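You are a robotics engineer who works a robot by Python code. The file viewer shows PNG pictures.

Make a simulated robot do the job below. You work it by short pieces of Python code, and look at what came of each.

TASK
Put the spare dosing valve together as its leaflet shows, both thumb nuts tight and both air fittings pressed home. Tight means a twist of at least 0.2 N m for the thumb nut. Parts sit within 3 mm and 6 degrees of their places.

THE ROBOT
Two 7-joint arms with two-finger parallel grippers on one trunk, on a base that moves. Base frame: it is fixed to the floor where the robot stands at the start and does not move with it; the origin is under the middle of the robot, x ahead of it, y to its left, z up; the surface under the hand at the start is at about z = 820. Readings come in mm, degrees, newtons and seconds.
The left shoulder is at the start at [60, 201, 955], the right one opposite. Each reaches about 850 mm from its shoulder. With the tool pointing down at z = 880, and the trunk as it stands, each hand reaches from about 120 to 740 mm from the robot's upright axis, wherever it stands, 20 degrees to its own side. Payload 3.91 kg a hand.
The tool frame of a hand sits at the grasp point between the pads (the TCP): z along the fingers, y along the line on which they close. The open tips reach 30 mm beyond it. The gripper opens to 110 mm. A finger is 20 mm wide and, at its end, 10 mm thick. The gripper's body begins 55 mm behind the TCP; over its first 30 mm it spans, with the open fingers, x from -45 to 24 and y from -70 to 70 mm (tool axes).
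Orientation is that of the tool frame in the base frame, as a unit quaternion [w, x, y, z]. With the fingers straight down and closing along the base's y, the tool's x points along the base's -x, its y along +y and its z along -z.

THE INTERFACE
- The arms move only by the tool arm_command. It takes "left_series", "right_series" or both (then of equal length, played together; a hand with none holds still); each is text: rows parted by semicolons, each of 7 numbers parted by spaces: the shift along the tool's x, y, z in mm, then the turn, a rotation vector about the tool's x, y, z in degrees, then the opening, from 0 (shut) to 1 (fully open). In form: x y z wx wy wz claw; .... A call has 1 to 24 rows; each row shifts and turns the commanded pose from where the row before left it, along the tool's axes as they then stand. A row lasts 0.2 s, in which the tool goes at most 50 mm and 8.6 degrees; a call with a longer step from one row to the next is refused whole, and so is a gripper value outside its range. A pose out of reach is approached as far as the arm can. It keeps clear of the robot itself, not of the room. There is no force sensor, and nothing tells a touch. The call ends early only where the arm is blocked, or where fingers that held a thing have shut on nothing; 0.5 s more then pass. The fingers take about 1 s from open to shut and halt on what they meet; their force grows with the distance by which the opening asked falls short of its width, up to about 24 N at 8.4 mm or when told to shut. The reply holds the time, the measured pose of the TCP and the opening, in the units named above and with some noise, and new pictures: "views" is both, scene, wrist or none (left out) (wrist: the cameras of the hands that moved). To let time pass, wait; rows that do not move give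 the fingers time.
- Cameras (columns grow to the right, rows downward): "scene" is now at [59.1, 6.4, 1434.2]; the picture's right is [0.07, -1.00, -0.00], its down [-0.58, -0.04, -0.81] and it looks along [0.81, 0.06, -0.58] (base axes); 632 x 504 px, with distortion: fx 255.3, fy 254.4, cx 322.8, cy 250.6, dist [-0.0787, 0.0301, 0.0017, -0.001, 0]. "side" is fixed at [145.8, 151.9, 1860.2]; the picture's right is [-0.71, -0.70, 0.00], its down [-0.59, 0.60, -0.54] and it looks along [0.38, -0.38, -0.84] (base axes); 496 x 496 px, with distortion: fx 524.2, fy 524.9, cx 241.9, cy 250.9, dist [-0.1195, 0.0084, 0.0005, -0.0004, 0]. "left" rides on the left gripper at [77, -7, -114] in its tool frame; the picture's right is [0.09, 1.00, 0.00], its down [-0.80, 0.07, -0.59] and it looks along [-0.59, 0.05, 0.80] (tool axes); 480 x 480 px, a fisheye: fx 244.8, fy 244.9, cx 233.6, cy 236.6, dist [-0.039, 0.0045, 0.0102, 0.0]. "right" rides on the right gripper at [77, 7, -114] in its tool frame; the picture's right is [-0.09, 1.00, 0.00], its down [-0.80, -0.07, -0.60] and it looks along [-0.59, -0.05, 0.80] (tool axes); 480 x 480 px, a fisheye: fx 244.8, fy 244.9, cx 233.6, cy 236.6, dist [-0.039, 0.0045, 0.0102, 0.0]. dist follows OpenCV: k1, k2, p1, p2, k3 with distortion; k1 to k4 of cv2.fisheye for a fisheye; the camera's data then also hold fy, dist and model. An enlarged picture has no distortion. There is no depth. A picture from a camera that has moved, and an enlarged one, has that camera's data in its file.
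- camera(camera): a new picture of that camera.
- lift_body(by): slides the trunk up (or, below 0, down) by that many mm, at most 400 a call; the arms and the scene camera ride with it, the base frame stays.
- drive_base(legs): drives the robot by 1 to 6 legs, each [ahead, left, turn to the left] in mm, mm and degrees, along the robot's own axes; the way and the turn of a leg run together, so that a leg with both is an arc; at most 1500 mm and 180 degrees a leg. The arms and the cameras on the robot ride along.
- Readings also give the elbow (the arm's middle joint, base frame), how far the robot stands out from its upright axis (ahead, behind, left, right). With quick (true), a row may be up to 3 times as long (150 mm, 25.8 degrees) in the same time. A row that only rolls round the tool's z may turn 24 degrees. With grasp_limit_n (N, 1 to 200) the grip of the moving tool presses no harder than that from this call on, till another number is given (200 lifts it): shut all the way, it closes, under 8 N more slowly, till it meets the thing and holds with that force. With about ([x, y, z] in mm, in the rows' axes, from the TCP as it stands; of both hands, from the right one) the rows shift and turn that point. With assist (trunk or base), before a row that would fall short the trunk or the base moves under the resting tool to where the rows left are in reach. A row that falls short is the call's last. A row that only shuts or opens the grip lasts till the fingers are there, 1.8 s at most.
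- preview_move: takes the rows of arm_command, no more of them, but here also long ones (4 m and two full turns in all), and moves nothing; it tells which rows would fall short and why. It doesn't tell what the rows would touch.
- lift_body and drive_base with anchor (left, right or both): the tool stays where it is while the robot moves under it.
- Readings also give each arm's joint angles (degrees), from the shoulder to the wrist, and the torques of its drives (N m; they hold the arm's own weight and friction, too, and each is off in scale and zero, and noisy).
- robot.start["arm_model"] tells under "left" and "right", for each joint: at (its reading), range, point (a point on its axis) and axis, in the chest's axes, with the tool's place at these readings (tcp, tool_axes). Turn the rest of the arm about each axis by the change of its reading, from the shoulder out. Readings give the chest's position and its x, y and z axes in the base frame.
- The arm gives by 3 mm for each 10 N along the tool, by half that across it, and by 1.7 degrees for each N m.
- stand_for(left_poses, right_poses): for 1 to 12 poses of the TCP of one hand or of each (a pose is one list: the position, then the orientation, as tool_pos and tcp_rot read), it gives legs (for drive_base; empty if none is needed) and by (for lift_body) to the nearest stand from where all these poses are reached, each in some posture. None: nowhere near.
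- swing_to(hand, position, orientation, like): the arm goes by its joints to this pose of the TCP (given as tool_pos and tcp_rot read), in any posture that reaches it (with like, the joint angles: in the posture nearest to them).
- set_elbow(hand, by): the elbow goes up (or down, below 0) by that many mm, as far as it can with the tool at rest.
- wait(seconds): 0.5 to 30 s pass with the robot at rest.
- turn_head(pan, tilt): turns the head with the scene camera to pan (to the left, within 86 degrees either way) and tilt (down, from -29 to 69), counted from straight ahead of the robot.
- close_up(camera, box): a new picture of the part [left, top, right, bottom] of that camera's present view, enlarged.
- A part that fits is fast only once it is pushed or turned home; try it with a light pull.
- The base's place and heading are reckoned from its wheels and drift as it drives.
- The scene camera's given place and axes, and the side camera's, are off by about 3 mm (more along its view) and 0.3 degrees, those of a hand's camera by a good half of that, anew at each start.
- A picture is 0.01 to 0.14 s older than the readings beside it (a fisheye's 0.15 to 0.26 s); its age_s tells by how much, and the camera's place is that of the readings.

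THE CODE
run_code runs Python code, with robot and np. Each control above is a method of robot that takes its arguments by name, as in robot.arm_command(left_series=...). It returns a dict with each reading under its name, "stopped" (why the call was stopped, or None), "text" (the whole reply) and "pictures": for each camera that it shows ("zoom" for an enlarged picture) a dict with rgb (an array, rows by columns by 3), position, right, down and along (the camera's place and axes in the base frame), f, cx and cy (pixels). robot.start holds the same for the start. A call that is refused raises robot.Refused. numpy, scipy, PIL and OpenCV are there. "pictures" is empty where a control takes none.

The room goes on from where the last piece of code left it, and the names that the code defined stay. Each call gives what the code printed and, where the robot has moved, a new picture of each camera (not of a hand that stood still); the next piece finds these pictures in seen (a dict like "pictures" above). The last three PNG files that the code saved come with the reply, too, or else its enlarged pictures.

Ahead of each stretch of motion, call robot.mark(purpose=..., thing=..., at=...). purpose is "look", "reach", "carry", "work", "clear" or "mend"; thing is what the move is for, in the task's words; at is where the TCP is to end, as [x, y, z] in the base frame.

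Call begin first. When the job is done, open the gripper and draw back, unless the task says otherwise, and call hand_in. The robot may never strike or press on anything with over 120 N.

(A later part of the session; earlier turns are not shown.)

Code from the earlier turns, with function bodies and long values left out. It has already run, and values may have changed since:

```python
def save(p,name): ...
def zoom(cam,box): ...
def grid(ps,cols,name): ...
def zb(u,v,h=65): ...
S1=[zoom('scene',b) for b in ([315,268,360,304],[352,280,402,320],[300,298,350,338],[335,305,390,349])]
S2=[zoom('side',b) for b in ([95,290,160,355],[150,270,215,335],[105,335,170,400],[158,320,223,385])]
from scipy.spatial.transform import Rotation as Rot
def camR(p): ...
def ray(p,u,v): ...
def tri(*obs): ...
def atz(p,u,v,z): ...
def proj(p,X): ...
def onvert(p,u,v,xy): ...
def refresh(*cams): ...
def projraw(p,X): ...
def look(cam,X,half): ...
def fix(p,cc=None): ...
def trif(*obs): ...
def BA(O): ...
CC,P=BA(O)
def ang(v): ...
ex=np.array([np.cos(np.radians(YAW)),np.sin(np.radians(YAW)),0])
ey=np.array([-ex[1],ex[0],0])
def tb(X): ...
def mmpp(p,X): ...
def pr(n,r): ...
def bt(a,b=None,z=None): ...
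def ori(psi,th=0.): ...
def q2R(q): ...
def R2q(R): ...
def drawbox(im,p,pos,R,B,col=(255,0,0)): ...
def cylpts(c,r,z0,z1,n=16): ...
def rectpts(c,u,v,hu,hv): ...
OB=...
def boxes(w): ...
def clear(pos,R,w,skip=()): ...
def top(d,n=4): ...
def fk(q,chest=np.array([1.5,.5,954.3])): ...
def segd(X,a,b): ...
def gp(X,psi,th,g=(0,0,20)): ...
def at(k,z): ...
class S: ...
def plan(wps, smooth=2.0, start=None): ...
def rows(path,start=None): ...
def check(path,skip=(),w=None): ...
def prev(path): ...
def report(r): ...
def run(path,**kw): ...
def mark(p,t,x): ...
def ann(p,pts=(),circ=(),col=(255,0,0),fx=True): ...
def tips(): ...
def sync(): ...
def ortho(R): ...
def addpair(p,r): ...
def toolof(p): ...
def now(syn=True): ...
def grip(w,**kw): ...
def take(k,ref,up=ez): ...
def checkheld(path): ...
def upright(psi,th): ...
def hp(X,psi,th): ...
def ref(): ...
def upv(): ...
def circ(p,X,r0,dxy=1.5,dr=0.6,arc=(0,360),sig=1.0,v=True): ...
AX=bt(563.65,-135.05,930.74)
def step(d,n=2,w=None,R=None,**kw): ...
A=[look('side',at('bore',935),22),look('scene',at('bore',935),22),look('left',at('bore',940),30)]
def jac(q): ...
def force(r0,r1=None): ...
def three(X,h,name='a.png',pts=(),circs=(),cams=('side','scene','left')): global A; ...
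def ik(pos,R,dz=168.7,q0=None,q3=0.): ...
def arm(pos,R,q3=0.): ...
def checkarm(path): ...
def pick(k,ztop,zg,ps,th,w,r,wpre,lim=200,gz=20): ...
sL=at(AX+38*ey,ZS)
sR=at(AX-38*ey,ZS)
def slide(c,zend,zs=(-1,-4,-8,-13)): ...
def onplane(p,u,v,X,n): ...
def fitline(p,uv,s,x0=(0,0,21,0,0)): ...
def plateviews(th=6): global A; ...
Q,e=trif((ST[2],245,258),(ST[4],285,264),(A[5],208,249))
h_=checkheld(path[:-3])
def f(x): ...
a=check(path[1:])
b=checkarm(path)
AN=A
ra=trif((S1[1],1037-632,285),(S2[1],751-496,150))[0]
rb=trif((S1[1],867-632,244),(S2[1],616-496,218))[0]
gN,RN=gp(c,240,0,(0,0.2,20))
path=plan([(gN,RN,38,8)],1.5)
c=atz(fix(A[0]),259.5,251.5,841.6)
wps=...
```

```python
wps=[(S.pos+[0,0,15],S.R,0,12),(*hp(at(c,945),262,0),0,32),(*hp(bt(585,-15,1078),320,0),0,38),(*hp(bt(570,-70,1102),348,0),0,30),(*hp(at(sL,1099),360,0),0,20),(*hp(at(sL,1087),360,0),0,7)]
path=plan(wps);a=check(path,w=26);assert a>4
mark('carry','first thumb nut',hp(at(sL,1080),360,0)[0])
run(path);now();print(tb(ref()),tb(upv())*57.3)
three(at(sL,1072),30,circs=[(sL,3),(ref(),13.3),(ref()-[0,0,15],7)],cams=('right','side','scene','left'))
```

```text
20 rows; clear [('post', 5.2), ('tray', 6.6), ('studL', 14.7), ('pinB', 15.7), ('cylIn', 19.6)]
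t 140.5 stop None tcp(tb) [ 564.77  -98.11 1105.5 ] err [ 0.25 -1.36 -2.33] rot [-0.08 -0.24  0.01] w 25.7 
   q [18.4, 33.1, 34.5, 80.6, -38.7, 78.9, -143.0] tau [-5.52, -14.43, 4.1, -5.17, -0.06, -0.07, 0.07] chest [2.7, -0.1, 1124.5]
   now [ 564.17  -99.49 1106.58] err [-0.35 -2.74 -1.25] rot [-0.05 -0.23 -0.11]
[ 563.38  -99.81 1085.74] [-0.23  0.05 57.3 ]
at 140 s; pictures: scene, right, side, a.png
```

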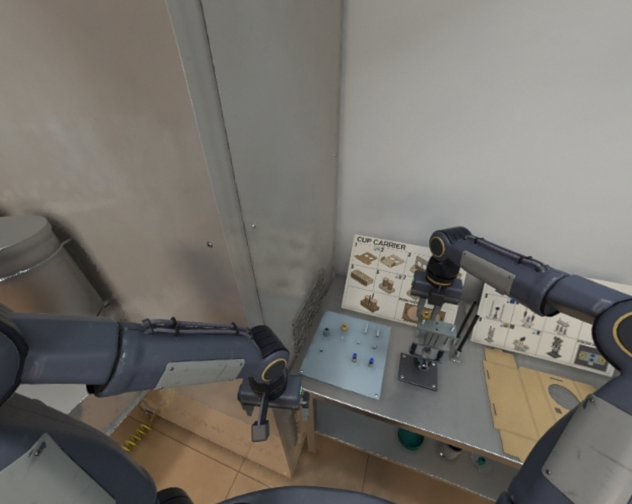

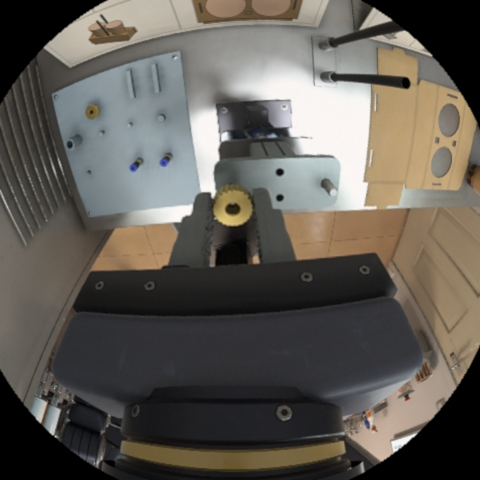

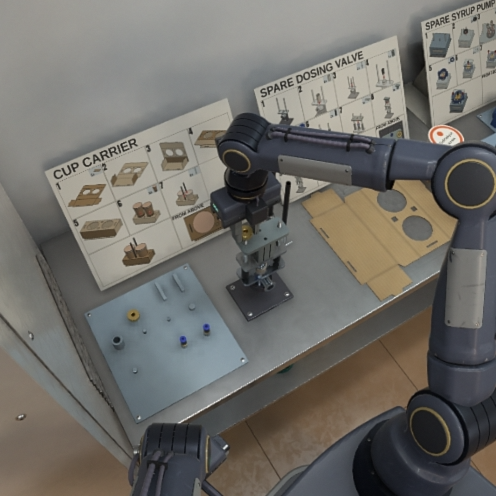

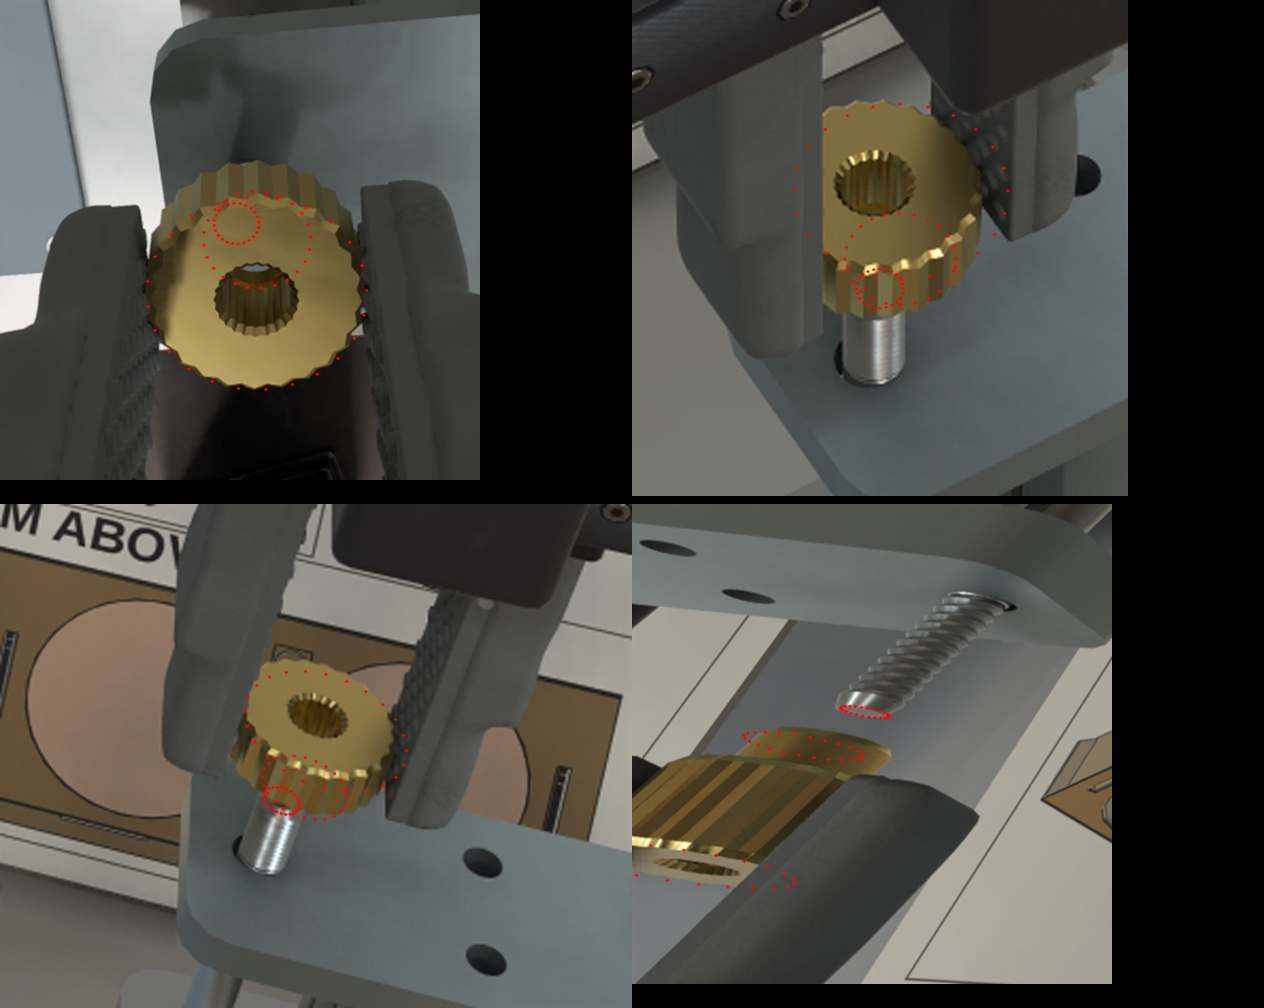

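```python
N,e=trif((A[1],243,183),(A[2],317,211),(A[3],62,360));pr('nut',(N,e));print('stud-nut',tb(Q-N))
PB=bt(575.3,-135.1,1049.8);PF=bt(553.3,-134.95,1049.8)
def handoff(v=False):
    # offset of the hand camera's world against the valve's, from the two ports
    ds=[]
    for X in(PB,PF):
        h=look('right',X,8);c_,_=circ(h,X,3.3,dxy=3.6,dr=0,v=v);ds.append(c_-X)
    print('   hand-camera offset',tb(ds[0]),tb(ds[1]));return np.mean(ds,0)
o=handoff(True);h=look('right',sR+o,8);c_,_=circ(h,sR+o,2.95,dxy=1.5,dr=0)
print('stud-nut by hand cam',tb(sL+o-ref()),tb(c_+76*ey-ref()))
grid([ann(h,circ=[(c_,2.95)])],1,'a.png')
```

```text
nut [ 523.05 -238.07 1085.32] table [ 566.17  -98.54 1085.32] [0.71 0.55 0.92]
stud-nut [ -2.53   1.77 -19.71]
   circ right [ 572.33 -136.24 1049.8 ] d [-2.97 -1.14] r 3.30 score 7.26
   circ right [ 550.21 -136.21 1049.8 ] d [-3.09 -1.26] r 3.30 score 7.10
   hand-camera offset [-2.97 -1.14  0.  ] [-3.09 -1.26  0.  ]
   circ right [ 560.92 -175.12 1065.8 ] d [ 0.3  -0.87] r 2.95 score 5.46
stud-nut by hand cam [ -2.76   1.56 -19.94] [ -2.46   0.69 -19.94]
at 140 s; pictures: a.png
```

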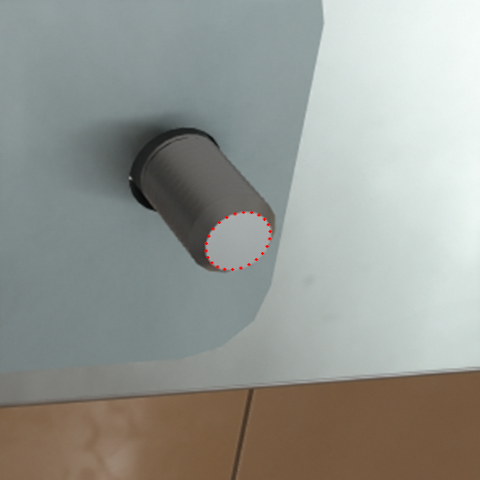

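```python
step(bt(-2.4,1.5,-2.2));o=handoff();print('stud-nut',tb(sL+o-ref()))
three(at(sL,1072),30,cams=('side','scene','left'))
```

```text
t 141.2 stop None tcp(tb) [ 561.3   -95.91 1103.8 ] err [-0.47  2.08 -0.58] rot [-0.04 -0.01  0.11] w 25.7 
   q [18.3, 33.0, 34.5, 81.3, -38.7, 78.4, -142.4] tau [-5.28, -15.13, 4.12, -4.98, -0.1, -0.14, 0.05] chest [2.7, -0.1, 1124.5]
   now [ 560.97  -96.27 1104.15] err [-0.8   1.72 -0.23] rot [-0.14 -0.01  0.08]
   ref [ 560.18  -96.64 1083.32] up [-0.24  0.19 57.3 ]
   hand-camera offset [-3.75  1.5   0.  ] [-3.75  1.11  0.  ]
stud-nut [ -0.28   0.89 -17.52]
at 141 s; pictures: scene, side, a.png
```

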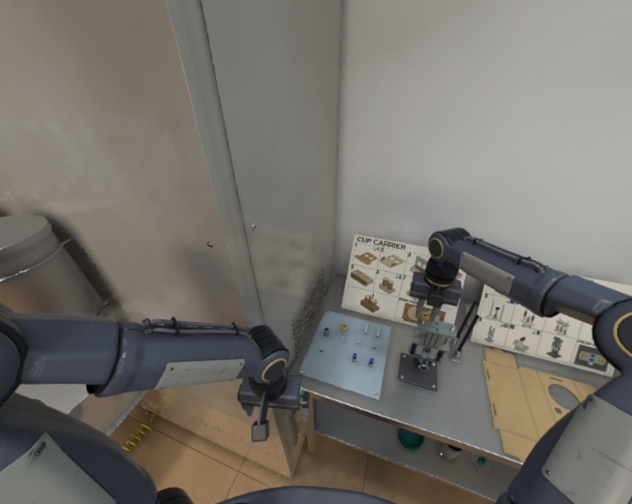

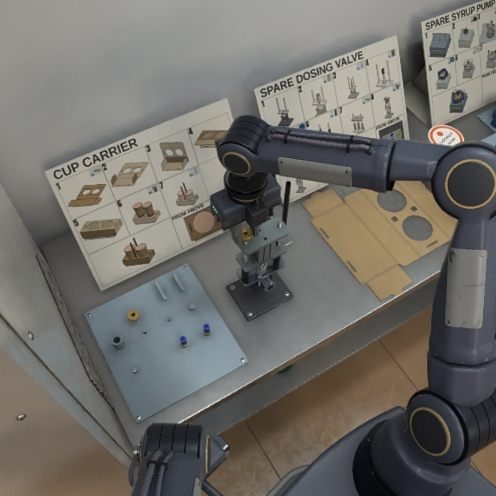

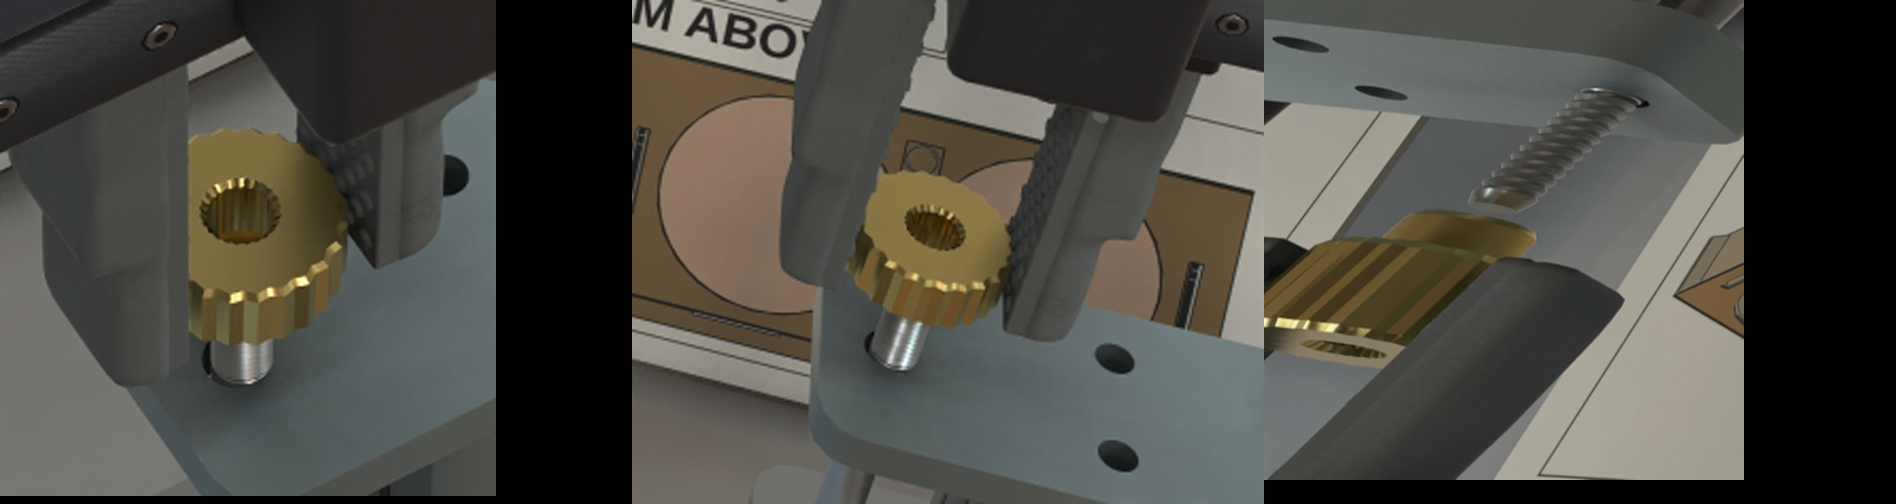

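```python
N,e=trif((A[0],240,211),(A[1],934-632,227),(A[2],1343-1264,349));pr('nut',(N,e));print('stud-nut',tb(Q-N))
r0=S.last;d=bt(-0.25,0.7,0)
run([(S.pos+d+[0,0,z],S.R,0) for z in(-1,-4,-7)]);now(False);print(tb(ref()));F=force(r0)
three(at(sL,1068),30,cams=('side','scene','left'))
```

```text
nut [ 520.73 -235.11 1084.2 ] table [ 563.18  -96.26 1084.2 ] [0.6  0.19 0.66]
stud-nut [  0.45  -0.5  -18.58]
t 142.3 stop None tcp(tb) [ 562.34  -97.91 1096.  ] err [ 1.62 -2.35 -1.15] rot [-0.03  0.1   0.04] w 25.7 
   q [18.4, 33.5, 34.2, 82.0, -39.1, 77.4, -142.0] tau [-5.61, -14.69, 4.84, -4.65, 0.39, -0.37, 0.0] chest [2.7, -0.4, 1124.5]
   now [ 561.08  -97.39 1096.42] err [ 0.36 -1.82 -0.73] rot [-0.03  0.05 -0.09]
[ 560.27  -97.77 1075.58]
   pushes with (table axes) [-0.51  2.32 -0.52]
at 142 s; pictures: scene, right, side, a.png
```

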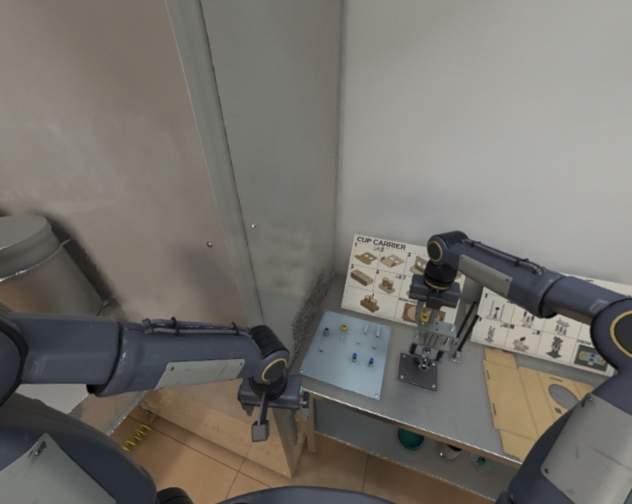

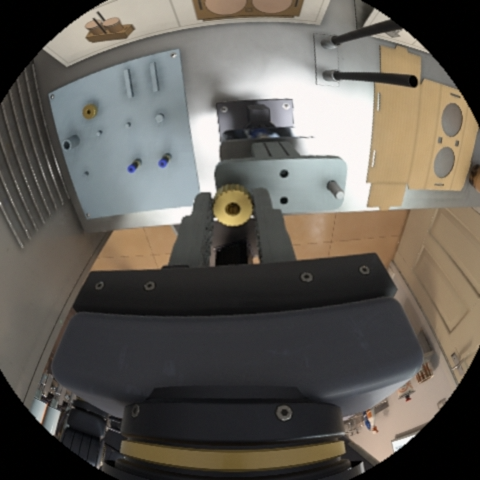

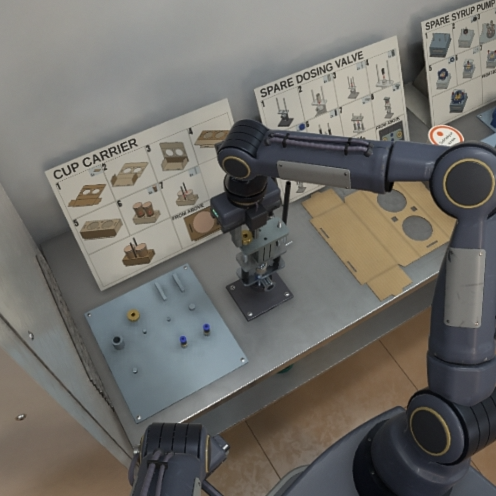

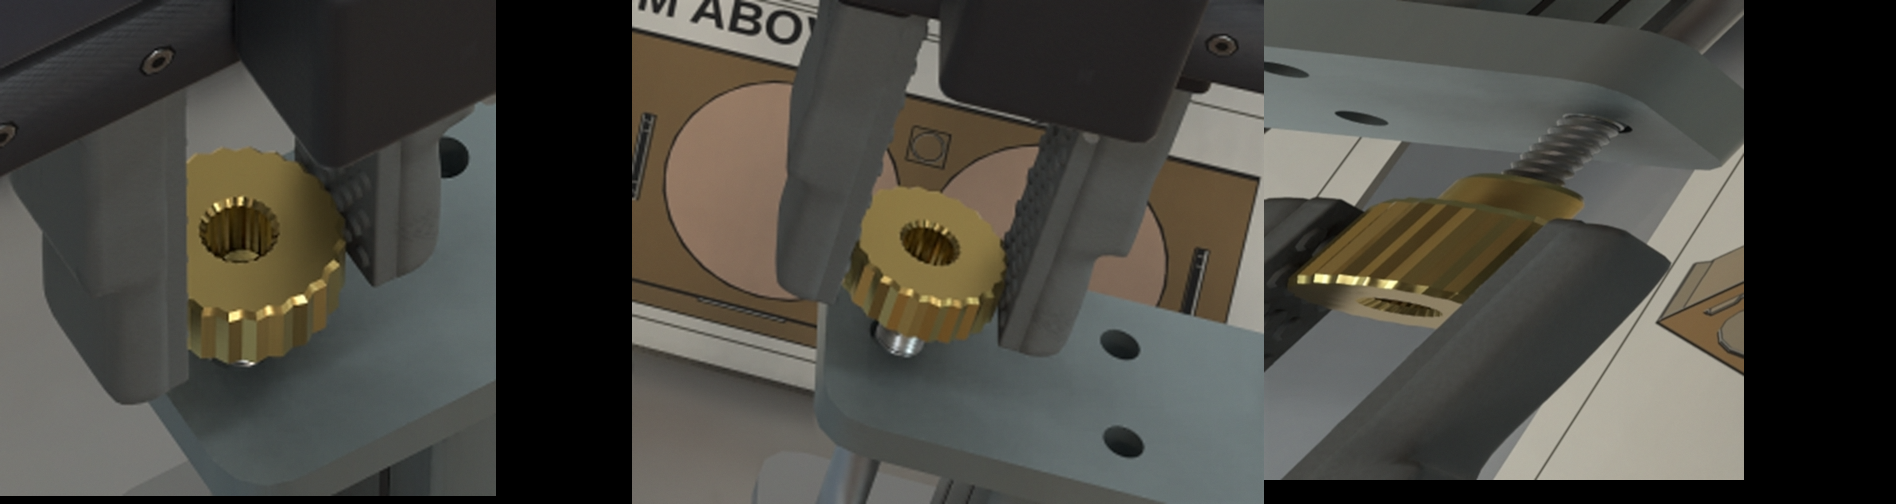

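```python
d=bt(0.2,-0.8,0)
for i in range(3):
    run([(S.pos+d+[0,0,z],S.R,0) for z in(-2,-4.5)]);now(False);print(tb(ref()));F=force(r0);d=0*d
    if F[2]<-2.5:break
three(at(sL,1064),30,cams=('side','scene','left'))
```

```text
t 143.1 stop None tcp(tb) [ 561.99  -96.97 1092.1 ] err [ 1.07 -0.6  -0.55] rot [-0.03  0.1   0.04] w 25.7 
   q [18.6, 33.7, 34.0, 82.4, -39.3, 76.8, -142.0] tau [-6.42, -14.22, 4.71, -4.65, 0.3, -0.28, 0.04] chest [2.7, -0.4, 1124.5]
   now [ 561.09  -96.46 1093.17] err [ 0.18 -0.09  0.51] rot [-0.02  0.01 -0.02]
[ 560.31  -96.84 1072.33]
   pushes with (table axes) [-0.62  2.1  -0.72]
t 143.7 stop None tcp(tb) [ 562.73  -97.81 1091.2 ] err [ 1.81 -1.45  3.05] rot [-0.11 -0.14 -0.08] w 25.7 
   q [18.6, 33.7, 33.9, 82.5, -39.4, 76.5, -141.9] tau [-4.48, -8.94, 3.09, -2.18, 0.5, -0.62, 0.01] chest [0.5, 0.4, 1125.0]
   now [ 562.35  -97.54 1091.58] err [ 1.43 -1.18  3.43] rot [-0.14 -0.12 -0.11]
[ 561.61  -97.96 1070.74]
   pushes with (table axes) [  0.31   3.72 -12.56]
at 144 s; pictures: scene, right, side, a.png
```

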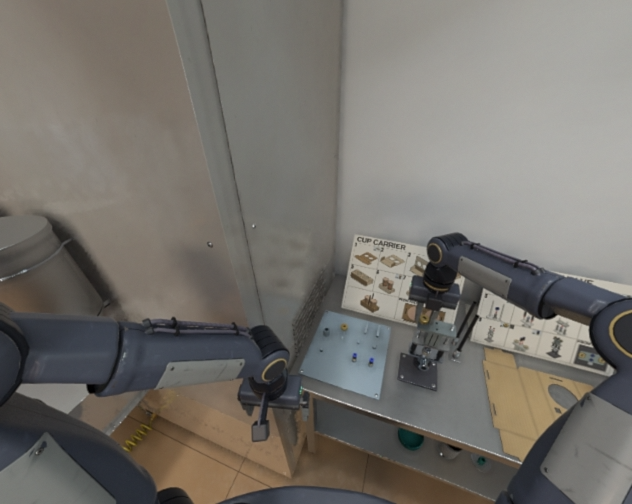

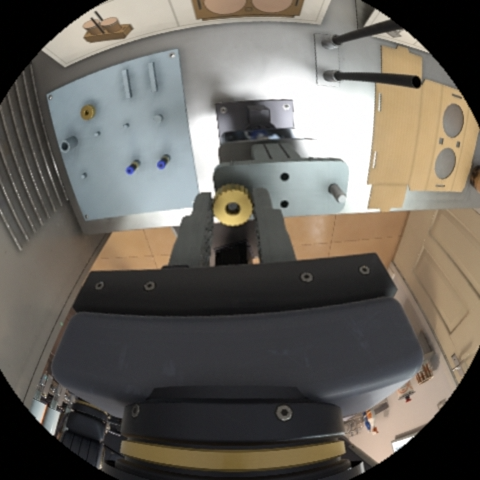

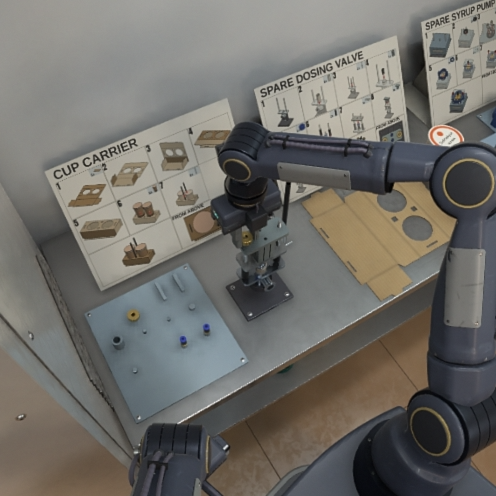

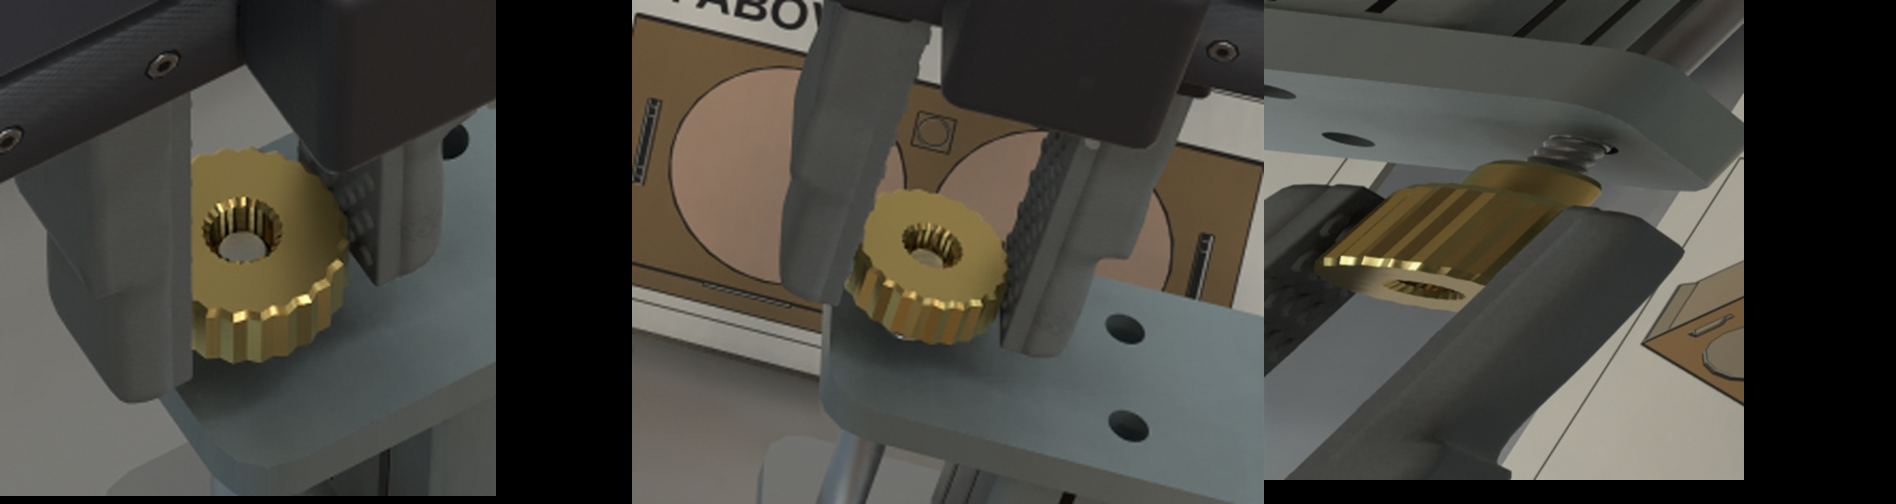

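```python
def rollpath(deg,w,per=23.9,start=None):
    p,R=start or (S.pos,S.R);n=int(np.ceil(abs(deg)/per))
    return [(p.copy(),R@Rot.from_rotvec([0,0,np.radians(deg*(i+1)/n)]).as_matrix(),w) for i in range(n)]
mark('work','first thumb nut',S.pos-[0,0,3])
p1=S.pos+bt(0,-0.7,1.2)
path=[(p1,S.R,0)]+rollpath(325,0,start=(p1,S.R));prev(path)
run(path);now(False);print(tb(ref()));force(r0)
three(at(sL,1064),30,cams=('right','scene','left'))
```

```text
every row is in reach
t 147.1 stop None tcp(tb) [ 561.12  -97.2  1088.7 ] err [ 0.2  -0.13 -0.65] rot [ 0.12 -0.16  0.49] w 25.3 
   q [-23.0, 32.6, -29.7, 82.8, -5.1, 66.8, 158.4] tau [-5.68, -10.42, 1.41, -4.96, 0.38, 0.43, 0.08] chest [2.7, -1.5, 1123.9]
   now [ 560.77  -97.64 1090.42] err [-0.15 -0.57  1.07] rot [ 0.14 -0.2   0.46]
[ 560.4   -98.41 1069.58]
   pushes with (table axes) [-1.41 -1.08 -3.87]
at 147 s; pictures: scene, right, side, a.png
```

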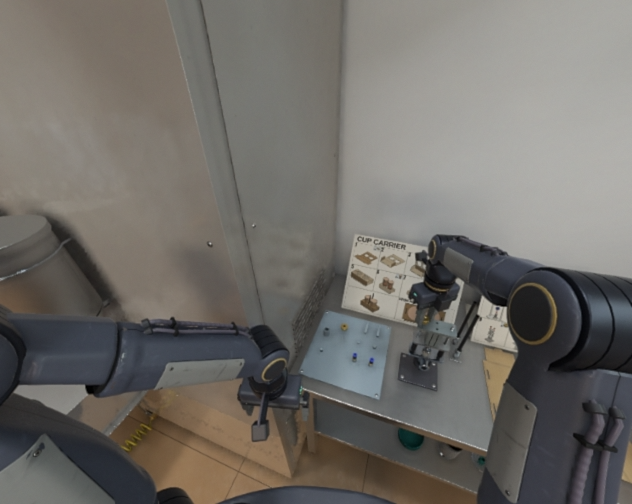

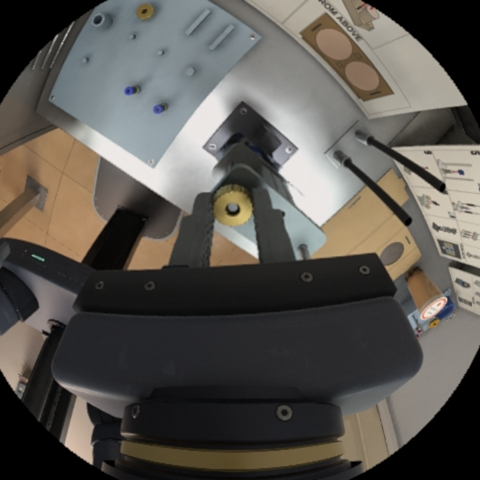

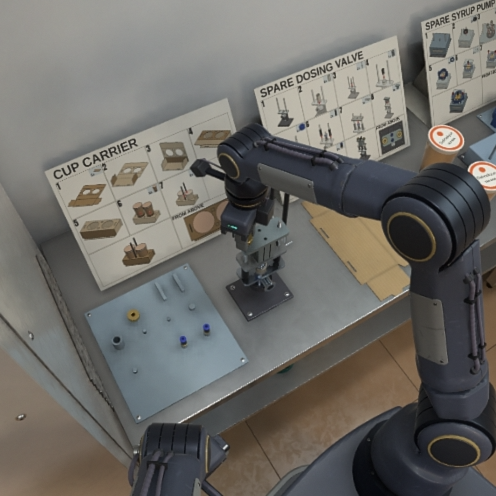

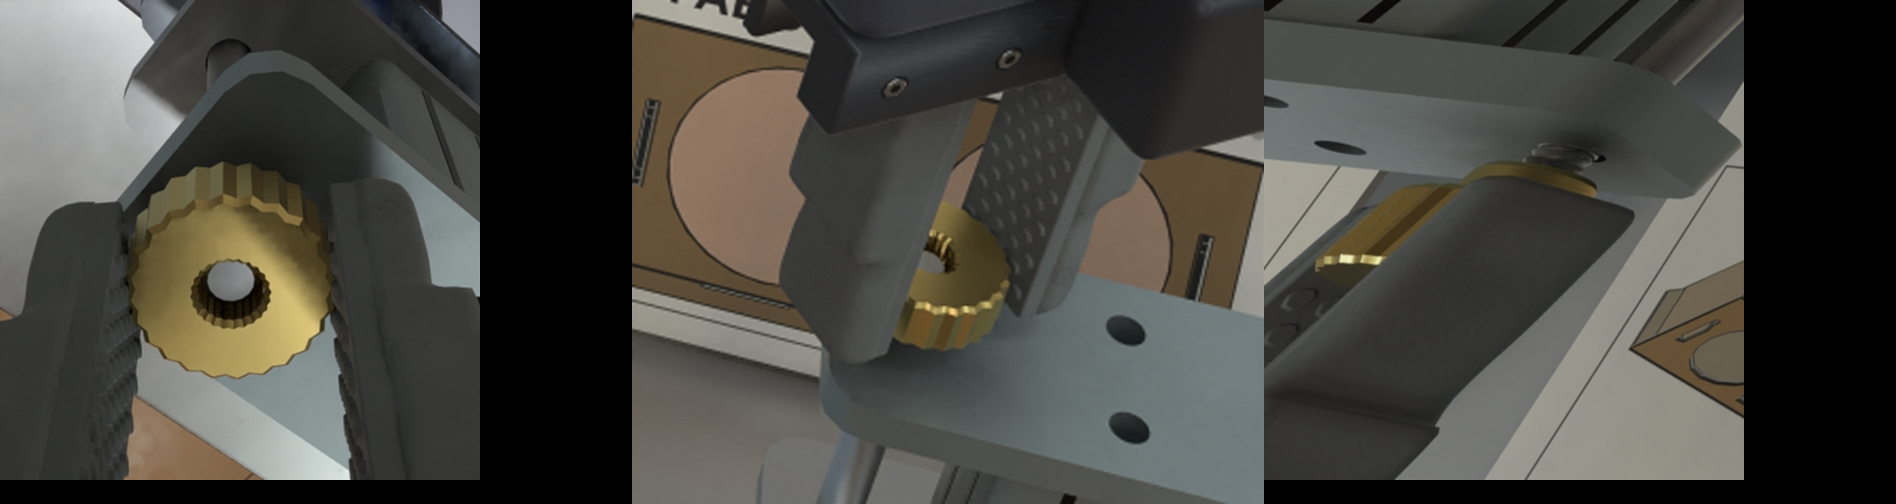

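```python
def stroke(back,fwd,dz=-1.3,dxy=(0,0)):
    path=[(S.pos,S.R,37)]+rollpath(-back,37);p1=S.pos+bt(dxy[0],dxy[1],dz);R1=path[-1][1]
    run(path+[(p1,R1,37),(p1,R1,0)]);rr=S.last
    if fwd: run(rollpath(fwd,0))
    now(False);print(tb(ref()));force(r0);return rr
stroke(325,325,-0.8);stroke(325,325)
three(at(sL,1064),20,cams=('right','scene','left'))
```

```text
t 151.7 stop None tcp(tb) [ 561.07  -97.42 1087.  ] err [ 0.16 -0.35 -1.55] rot [0.2  0.13 0.26] w 25.6 
   q [19.4, 33.9, 34.7, 82.9, -39.6, 76.3, -142.0] tau [-4.96, -14.49, 3.98, -5.01, -0.03, -0.11, 0.02] chest [2.6, -1.7, 1123.9]
t 155.0 stop None tcp(tb) [ 562.15  -97.96 1086.5 ] err [ 1.23 -0.9  -2.05] rot [ 0.07 -0.06  0.25] w 25.7 
   q [-22.0, 32.5, -28.4, 83.4, -5.9, 66.1, 159.3] tau [-6.22, -13.65, 1.06, -5.91, 0.13, 0.36, 0.1] chest [1.5, -0.9, 1125.6]
   now [ 561.75  -97.78 1086.9 ] err [ 0.83 -0.72 -1.65] rot [ 0.22 -0.17  0.27]
[ 561.36  -98.52 1066.06]
   pushes with (table axes) [-1.24 -2.34  1.29]
t 159.9 stop None tcp(tb) [ 562.5   -97.35 1086.4 ] err [ 1.59 -0.29 -0.85] rot [0.33 0.03 0.38] w 25.7 
   q [19.1, 33.8, 34.0, 83.0, -39.2, 75.8, -142.5] tau [-5.36, -14.24, 4.33, -4.92, 0.1, -0.17, 0.07] chest [2.0, -0.9, 1123.2]
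t 163.3 stop None tcp(tb) [ 562.84  -97.47 1085.9 ] err [ 1.93 -0.41 -1.35] rot [ 0.23 -0.12 -0.09] w 25.1 
   q [-22.4, 32.8, -29.0, 83.0, -5.3, 66.3, 159.2] tau [-5.19, -12.06, 1.02, -5.64, 0.24, 0.55, 0.0] chest [2.4, -0.7, 1123.4]
   now [ 562.22  -97.51 1086.4 ] err [ 1.3  -0.45 -0.85] rot [ 0.22 -0.08 -0.03]
[ 561.79  -98.25 1065.56]
   pushes with (table axes) [-1.79 -2.28 -0.76]
at 163 s; pictures: scene, right, side, a.png
```

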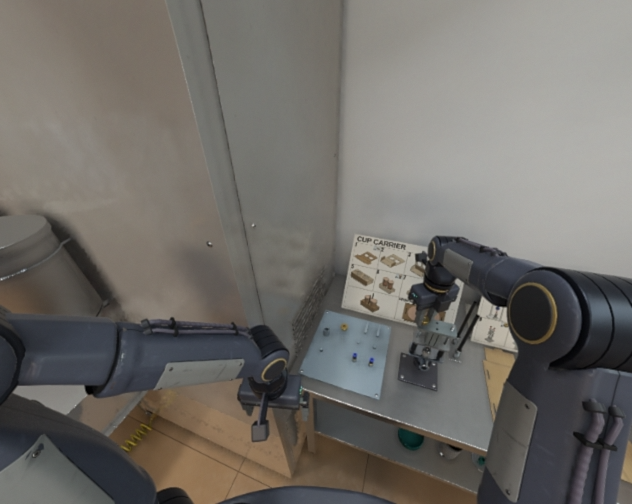

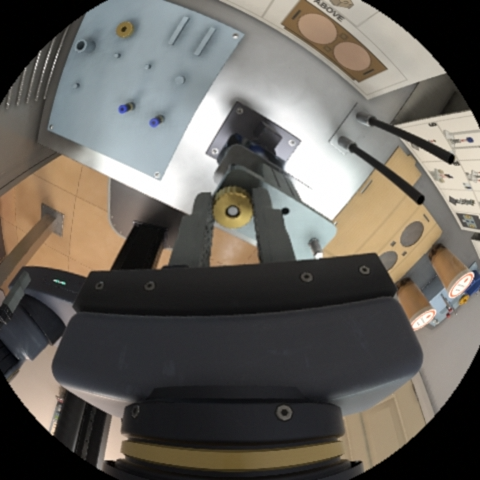

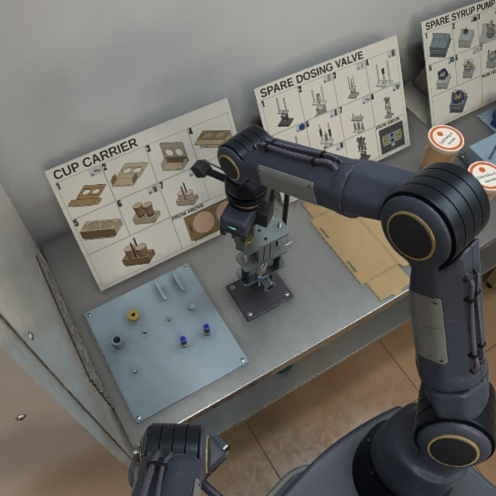

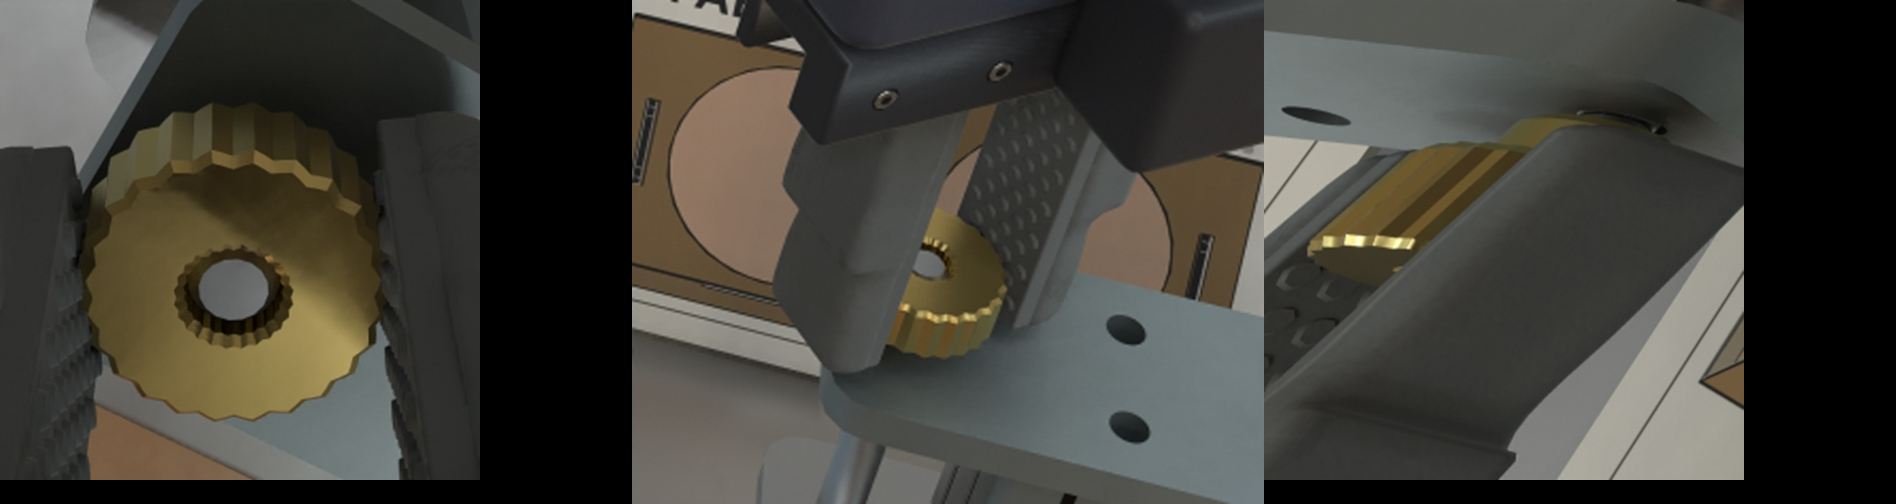

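```python
def tighten(total,chunk=47,lim=0.3):
    done=0
    while done<total-1:
        d=min(chunk,total-done);run(rollpath(d,0));done+=d
        if abs(S.last['right_joint torques'][6])>lim:break
    return done
stroke(325,184,-1.1,(-0.3,0.2))
if abs(S.last['right_joint torques'][6])<0.3: print(tighten(141))
now(False)
three(at(sL,1064),20,cams=('right','scene','left'))
```

```text
t 167.7 stop None tcp(tb) [ 560.96  -97.76 1085.8 ] err [ 0.34 -0.89 -0.35] rot [0.33 0.03 0.38] w 25.3 
   q [19.2, 33.8, 34.2, 83.2, -39.4, 75.8, -142.2] tau [-5.36, -13.67, 4.16, -5.16, 0.09, -0.13, 0.02] chest [1.8, -1.0, 1125.6]
t 169.8 stop None tcp(tb) [ 562.81  -98.51 1086.1 ] err [ 2.19 -1.65 -0.05] rot [ 0.39 -0.66 -0.26] w 25.5 
   q [-3.7, 30.0, -0.8, 83.3, -21.4, 68.3, 29.9] tau [-5.21, -14.16, 2.23, -3.43, 0.4, 1.35, 0.04] chest [3.6, 0.4, 1124.6]
   now [ 561.68  -98.02 1087.28] err [ 1.06 -1.16  1.13] rot [ 0.26 -0.5  -0.22]
[ 562.84  -97.76 1066.46]
   pushes with (table axes) [-6.61 -2.5  -0.89]
t 170.6 stop None tcp(tb) [ 562.83  -98.2  1086.4 ] err [ 2.21 -1.33  0.25] rot [ 0.23 -0.37 -0.29] w 25.5 
   q [-9.2, 30.3, -8.9, 83.3, -17.2, 67.5, 74.1] tau [-6.12, -12.71, 2.54, -3.34, 0.67, 1.4, 0.05] chest [3.6, 0.1, 1125.0]
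t 171.4 stop None tcp(tb) [ 562.54  -98.69 1085.3 ] err [ 1.92 -1.82 -0.85] rot [ 0.14 -0.33 -0.21] w 25.5 
   q [-16.1, 31.0, -19.1, 83.6, -11.6, 66.3, 116.9] tau [-6.72, -12.84, 2.8, -4.77, 0.8, 1.12, 0.05] chest [3.5, -0.0, 1125.0]
t 172.1 stop None tcp(tb) [ 561.93  -98.33 1085.2 ] err [ 1.31 -1.46 -0.95] rot [ 0.22 -0.37  0.25] w 25.5 
   q [-22.9, 32.7, -29.7, 83.6, -5.1, 65.7, 158.9] tau [-6.54, -12.52, 1.15, -5.89, 0.23, 0.57, 0.08] chest [3.2, 0.4, 1125.0]
141
   now [ 561.41  -98.35 1086.12] err [ 0.79 -1.48 -0.03] rot [ 0.18 -0.44  0.08]
at 172 s; pictures: scene, side, a.png
```

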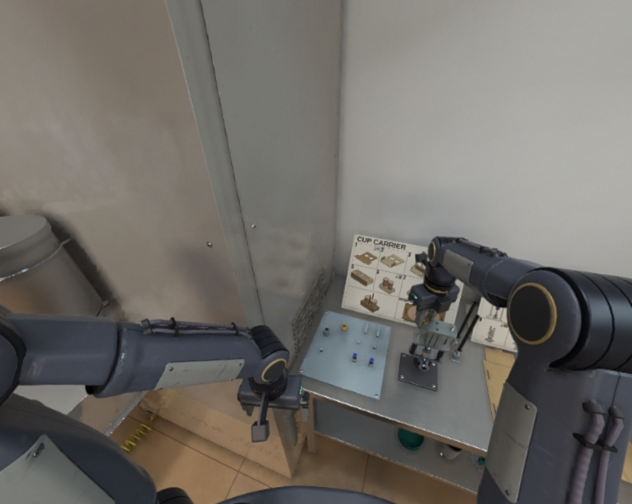

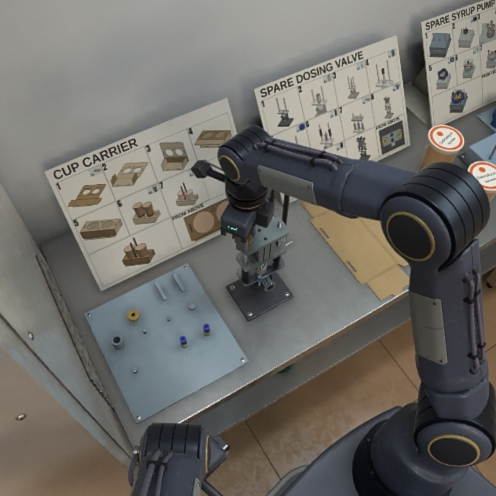

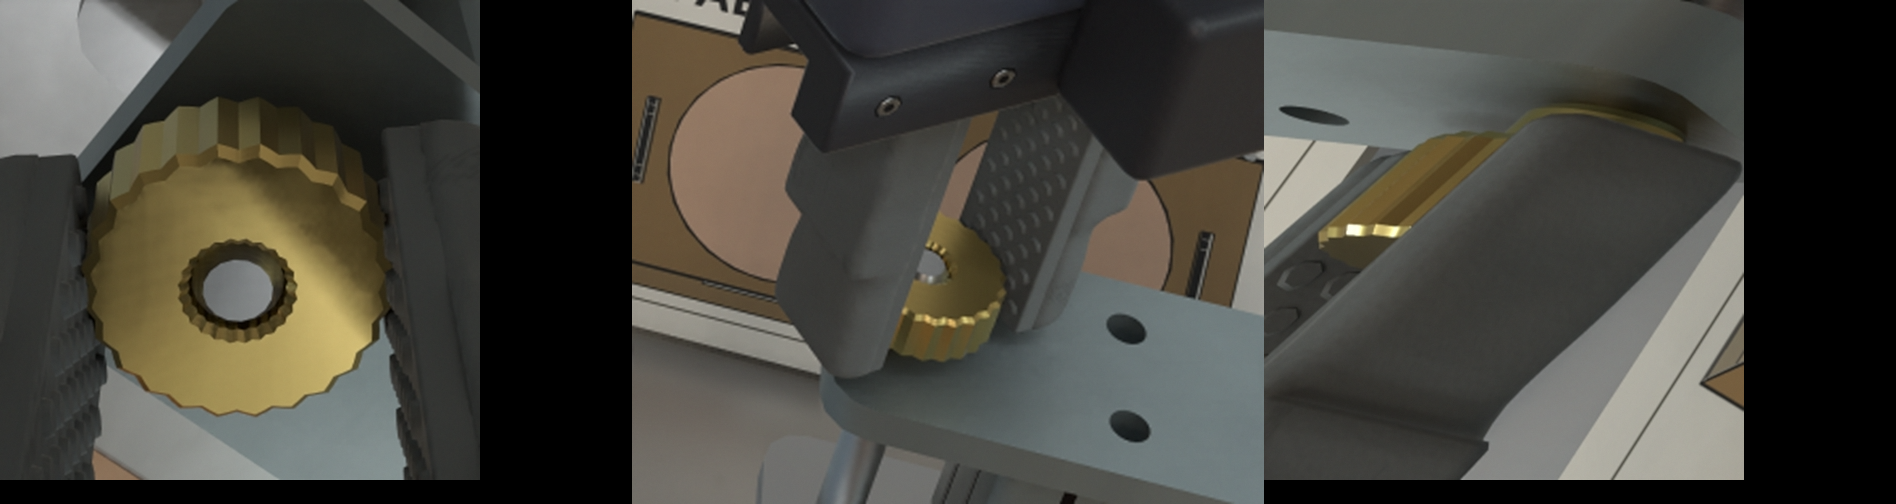

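```python
stroke(325,0,-0.3,(0.6,-0.6))
print(tighten(325,47,0.15))
now(False)
three(at(sL,1064),20,cams=('right','scene','left'))
```

```text
t 176.8 stop None tcp(tb) [ 561.1   -97.51 1086.2 ] err [-0.12 -0.05  0.35] rot [ 0.36 -0.2   0.49] w 25.6 
   q [19.9, 33.9, 35.3, 83.4, -40.0, 75.9, -141.9] tau [-5.03, -14.5, 4.28, -4.91, 0.13, -0.27, 0.03] chest [2.0, 0.2, 1124.4]
   now [ 560.55  -97.41 1087.34] err [-0.67  0.06  1.49] rot [ 0.38 -0.19  0.35]
[ 559.84  -97.65 1066.5 ]
   pushes with (table axes) [-0.01  1.03 -0.94]
t 177.7 stop None tcp(tb) [ 561.71  -95.08 1087.6 ] err [0.49 2.38 1.75] rot [ 0.45 -0.07 -0.06] w 25.6 
   q [14.1, 32.2, 26.0, 83.2, -34.8, 73.5, -97.8] tau [-3.46, -14.95, 2.43, -4.73, -0.36, 0.46, 0.09] chest [0.8, 1.8, 1125.0]
t 178.4 stop None tcp(tb) [ 563.93  -94.5  1085.2 ] err [ 2.71  2.96 -0.65] rot [ 0.55 -0.21  0.24] w 25.6 
   q [8.1, 31.0, 16.8, 83.1, -30.0, 71.3, -54.3] tau [-3.59, -14.03, 1.71, -3.27, -0.17, 1.28, 0.06] chest [1.2, 1.8, 1125.1]
t 179.3 stop None tcp(tb) [ 563.97  -95.84 1086.9 ] err [2.75 1.63 1.05] rot [ 0.29 -0.47  0.11] w 25.4 
   q [2.9, 30.3, 9.0, 83.3, -26.4, 69.8, -9.8] tau [-4.21, -12.92, 2.02, -3.06, 0.33, 1.54, 0.13] chest [3.0, 0.4, 1124.4]
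t 180.0 stop None tcp(tb) [ 562.52  -98.59 1085.2 ] err [ 1.3  -1.12 -0.65] rot [ 0.23 -0.56  0.48] w 25.4 
   q [-3.4, 30.1, -0.5, 83.2, -21.5, 68.4, 33.4] tau [-4.62, -12.7, 2.29, -3.34, 0.66, 1.48, 0.22] chest [2.9, 0.3, 1124.4]
188
   now [ 563.78  -97.63 1086.62] err [ 2.56 -0.17  0.77] rot [ 0.33 -0.33  0.35]
at 180 s; pictures: scene, right, side, a.png
```

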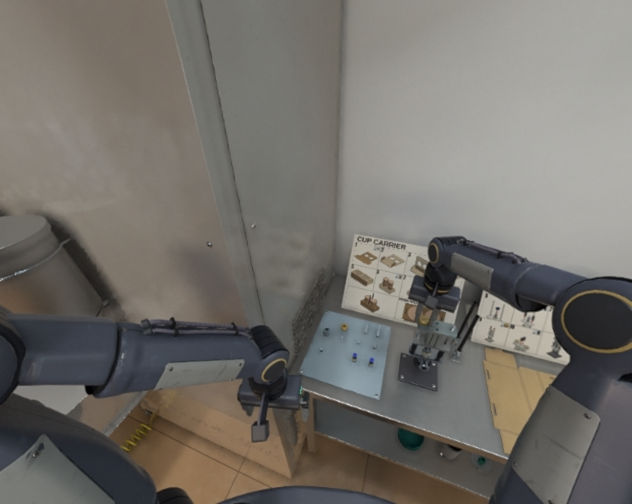

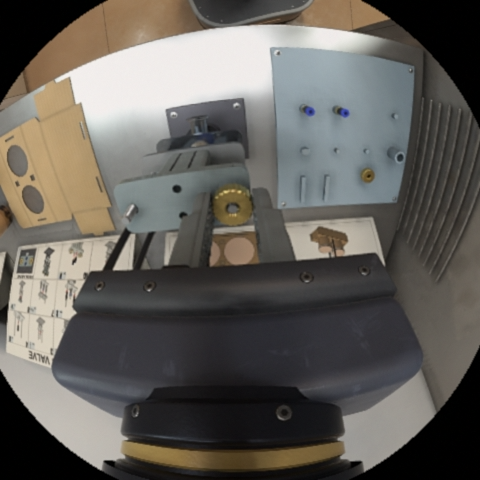

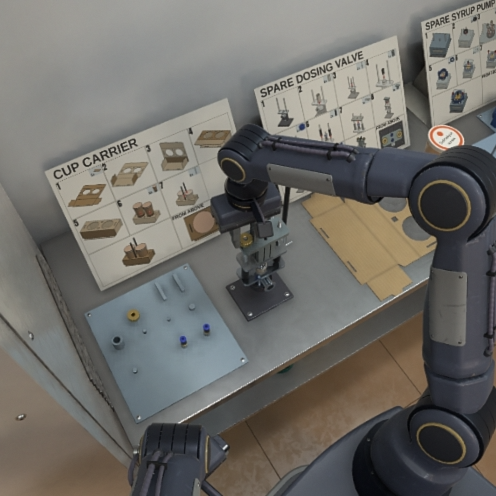

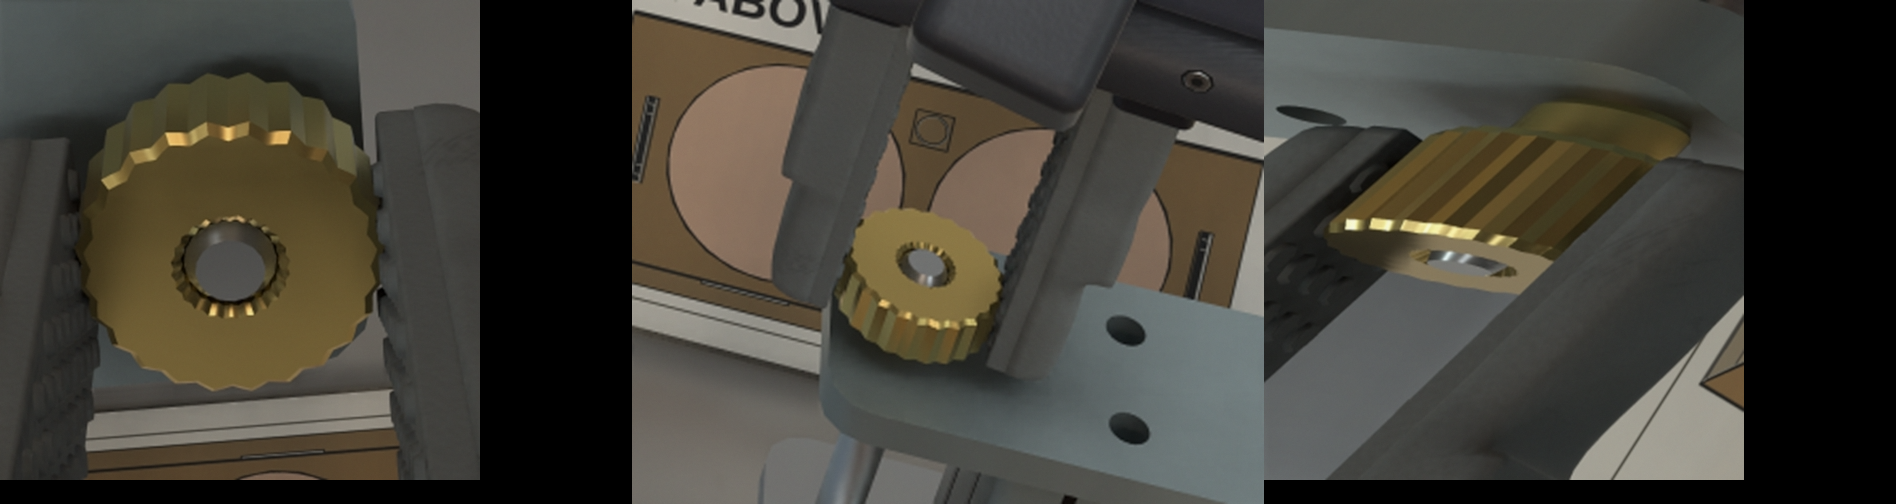

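```python
print(tighten(80,20,0.36))
now(False)
three(at(sL,1064),20,cams=('right','scene','left'))
```

```text
t 180.6 stop None tcp(tb) [ 562.42  -99.03 1085.1 ] err [ 1.21 -1.56 -0.75] rot [ 0.36 -0.24  0.54] w 25.4 
   q [-6.2, 30.3, -4.6, 82.9, -19.1, 68.2, 51.5] tau [-5.08, -12.98, 2.14, -4.54, 0.54, 1.02, 0.28] chest [2.7, 0.2, 1124.3]
t 181.3 stop None tcp(tb) [ 563.63  -98.51 1085.4 ] err [ 2.41 -1.04 -0.45] rot [ 0.56 -0.11  0.46] w 26.1 
   q [-8.9, 30.3, -8.8, 83.2, -16.7, 67.6, 70.0] tau [-3.71, -13.22, 1.45, -5.13, -0.15, 0.77, 0.13] chest [2.6, 0.5, 1124.4]
t 181.9 stop None tcp(tb) [ 562.    -95.42 1085.9 ] err [0.78 2.05 0.05] rot [ 0.65 -0.12  0.17] w 25.5 
   q [-11.9, 30.5, -13.0, 83.3, -14.3, 67.0, 88.6] tau [-2.58, -12.5, 0.28, -4.22, -0.28, 1.17, 0.22] chest [2.6, 0.7, 1124.4]
t 182.4 stop None tcp(tb) [ 561.86  -96.07 1085.5 ] err [ 0.64  1.39 -0.35] rot [ 0.65 -0.1   0.61] w 25.7 
   q [-14.8, 31.1, -17.3, 83.1, -11.9, 66.8, 106.5] tau [-3.67, -12.23, 0.2, -4.14, -0.23, 1.13, 0.3] chest [2.8, 0.7, 1124.4]
80
   now [ 561.72  -96.08 1085.73] err [ 0.5   1.39 -0.12] rot [ 0.59 -0.13  0.54]
at 182 s; pictures: scene, right, side, a.png
```

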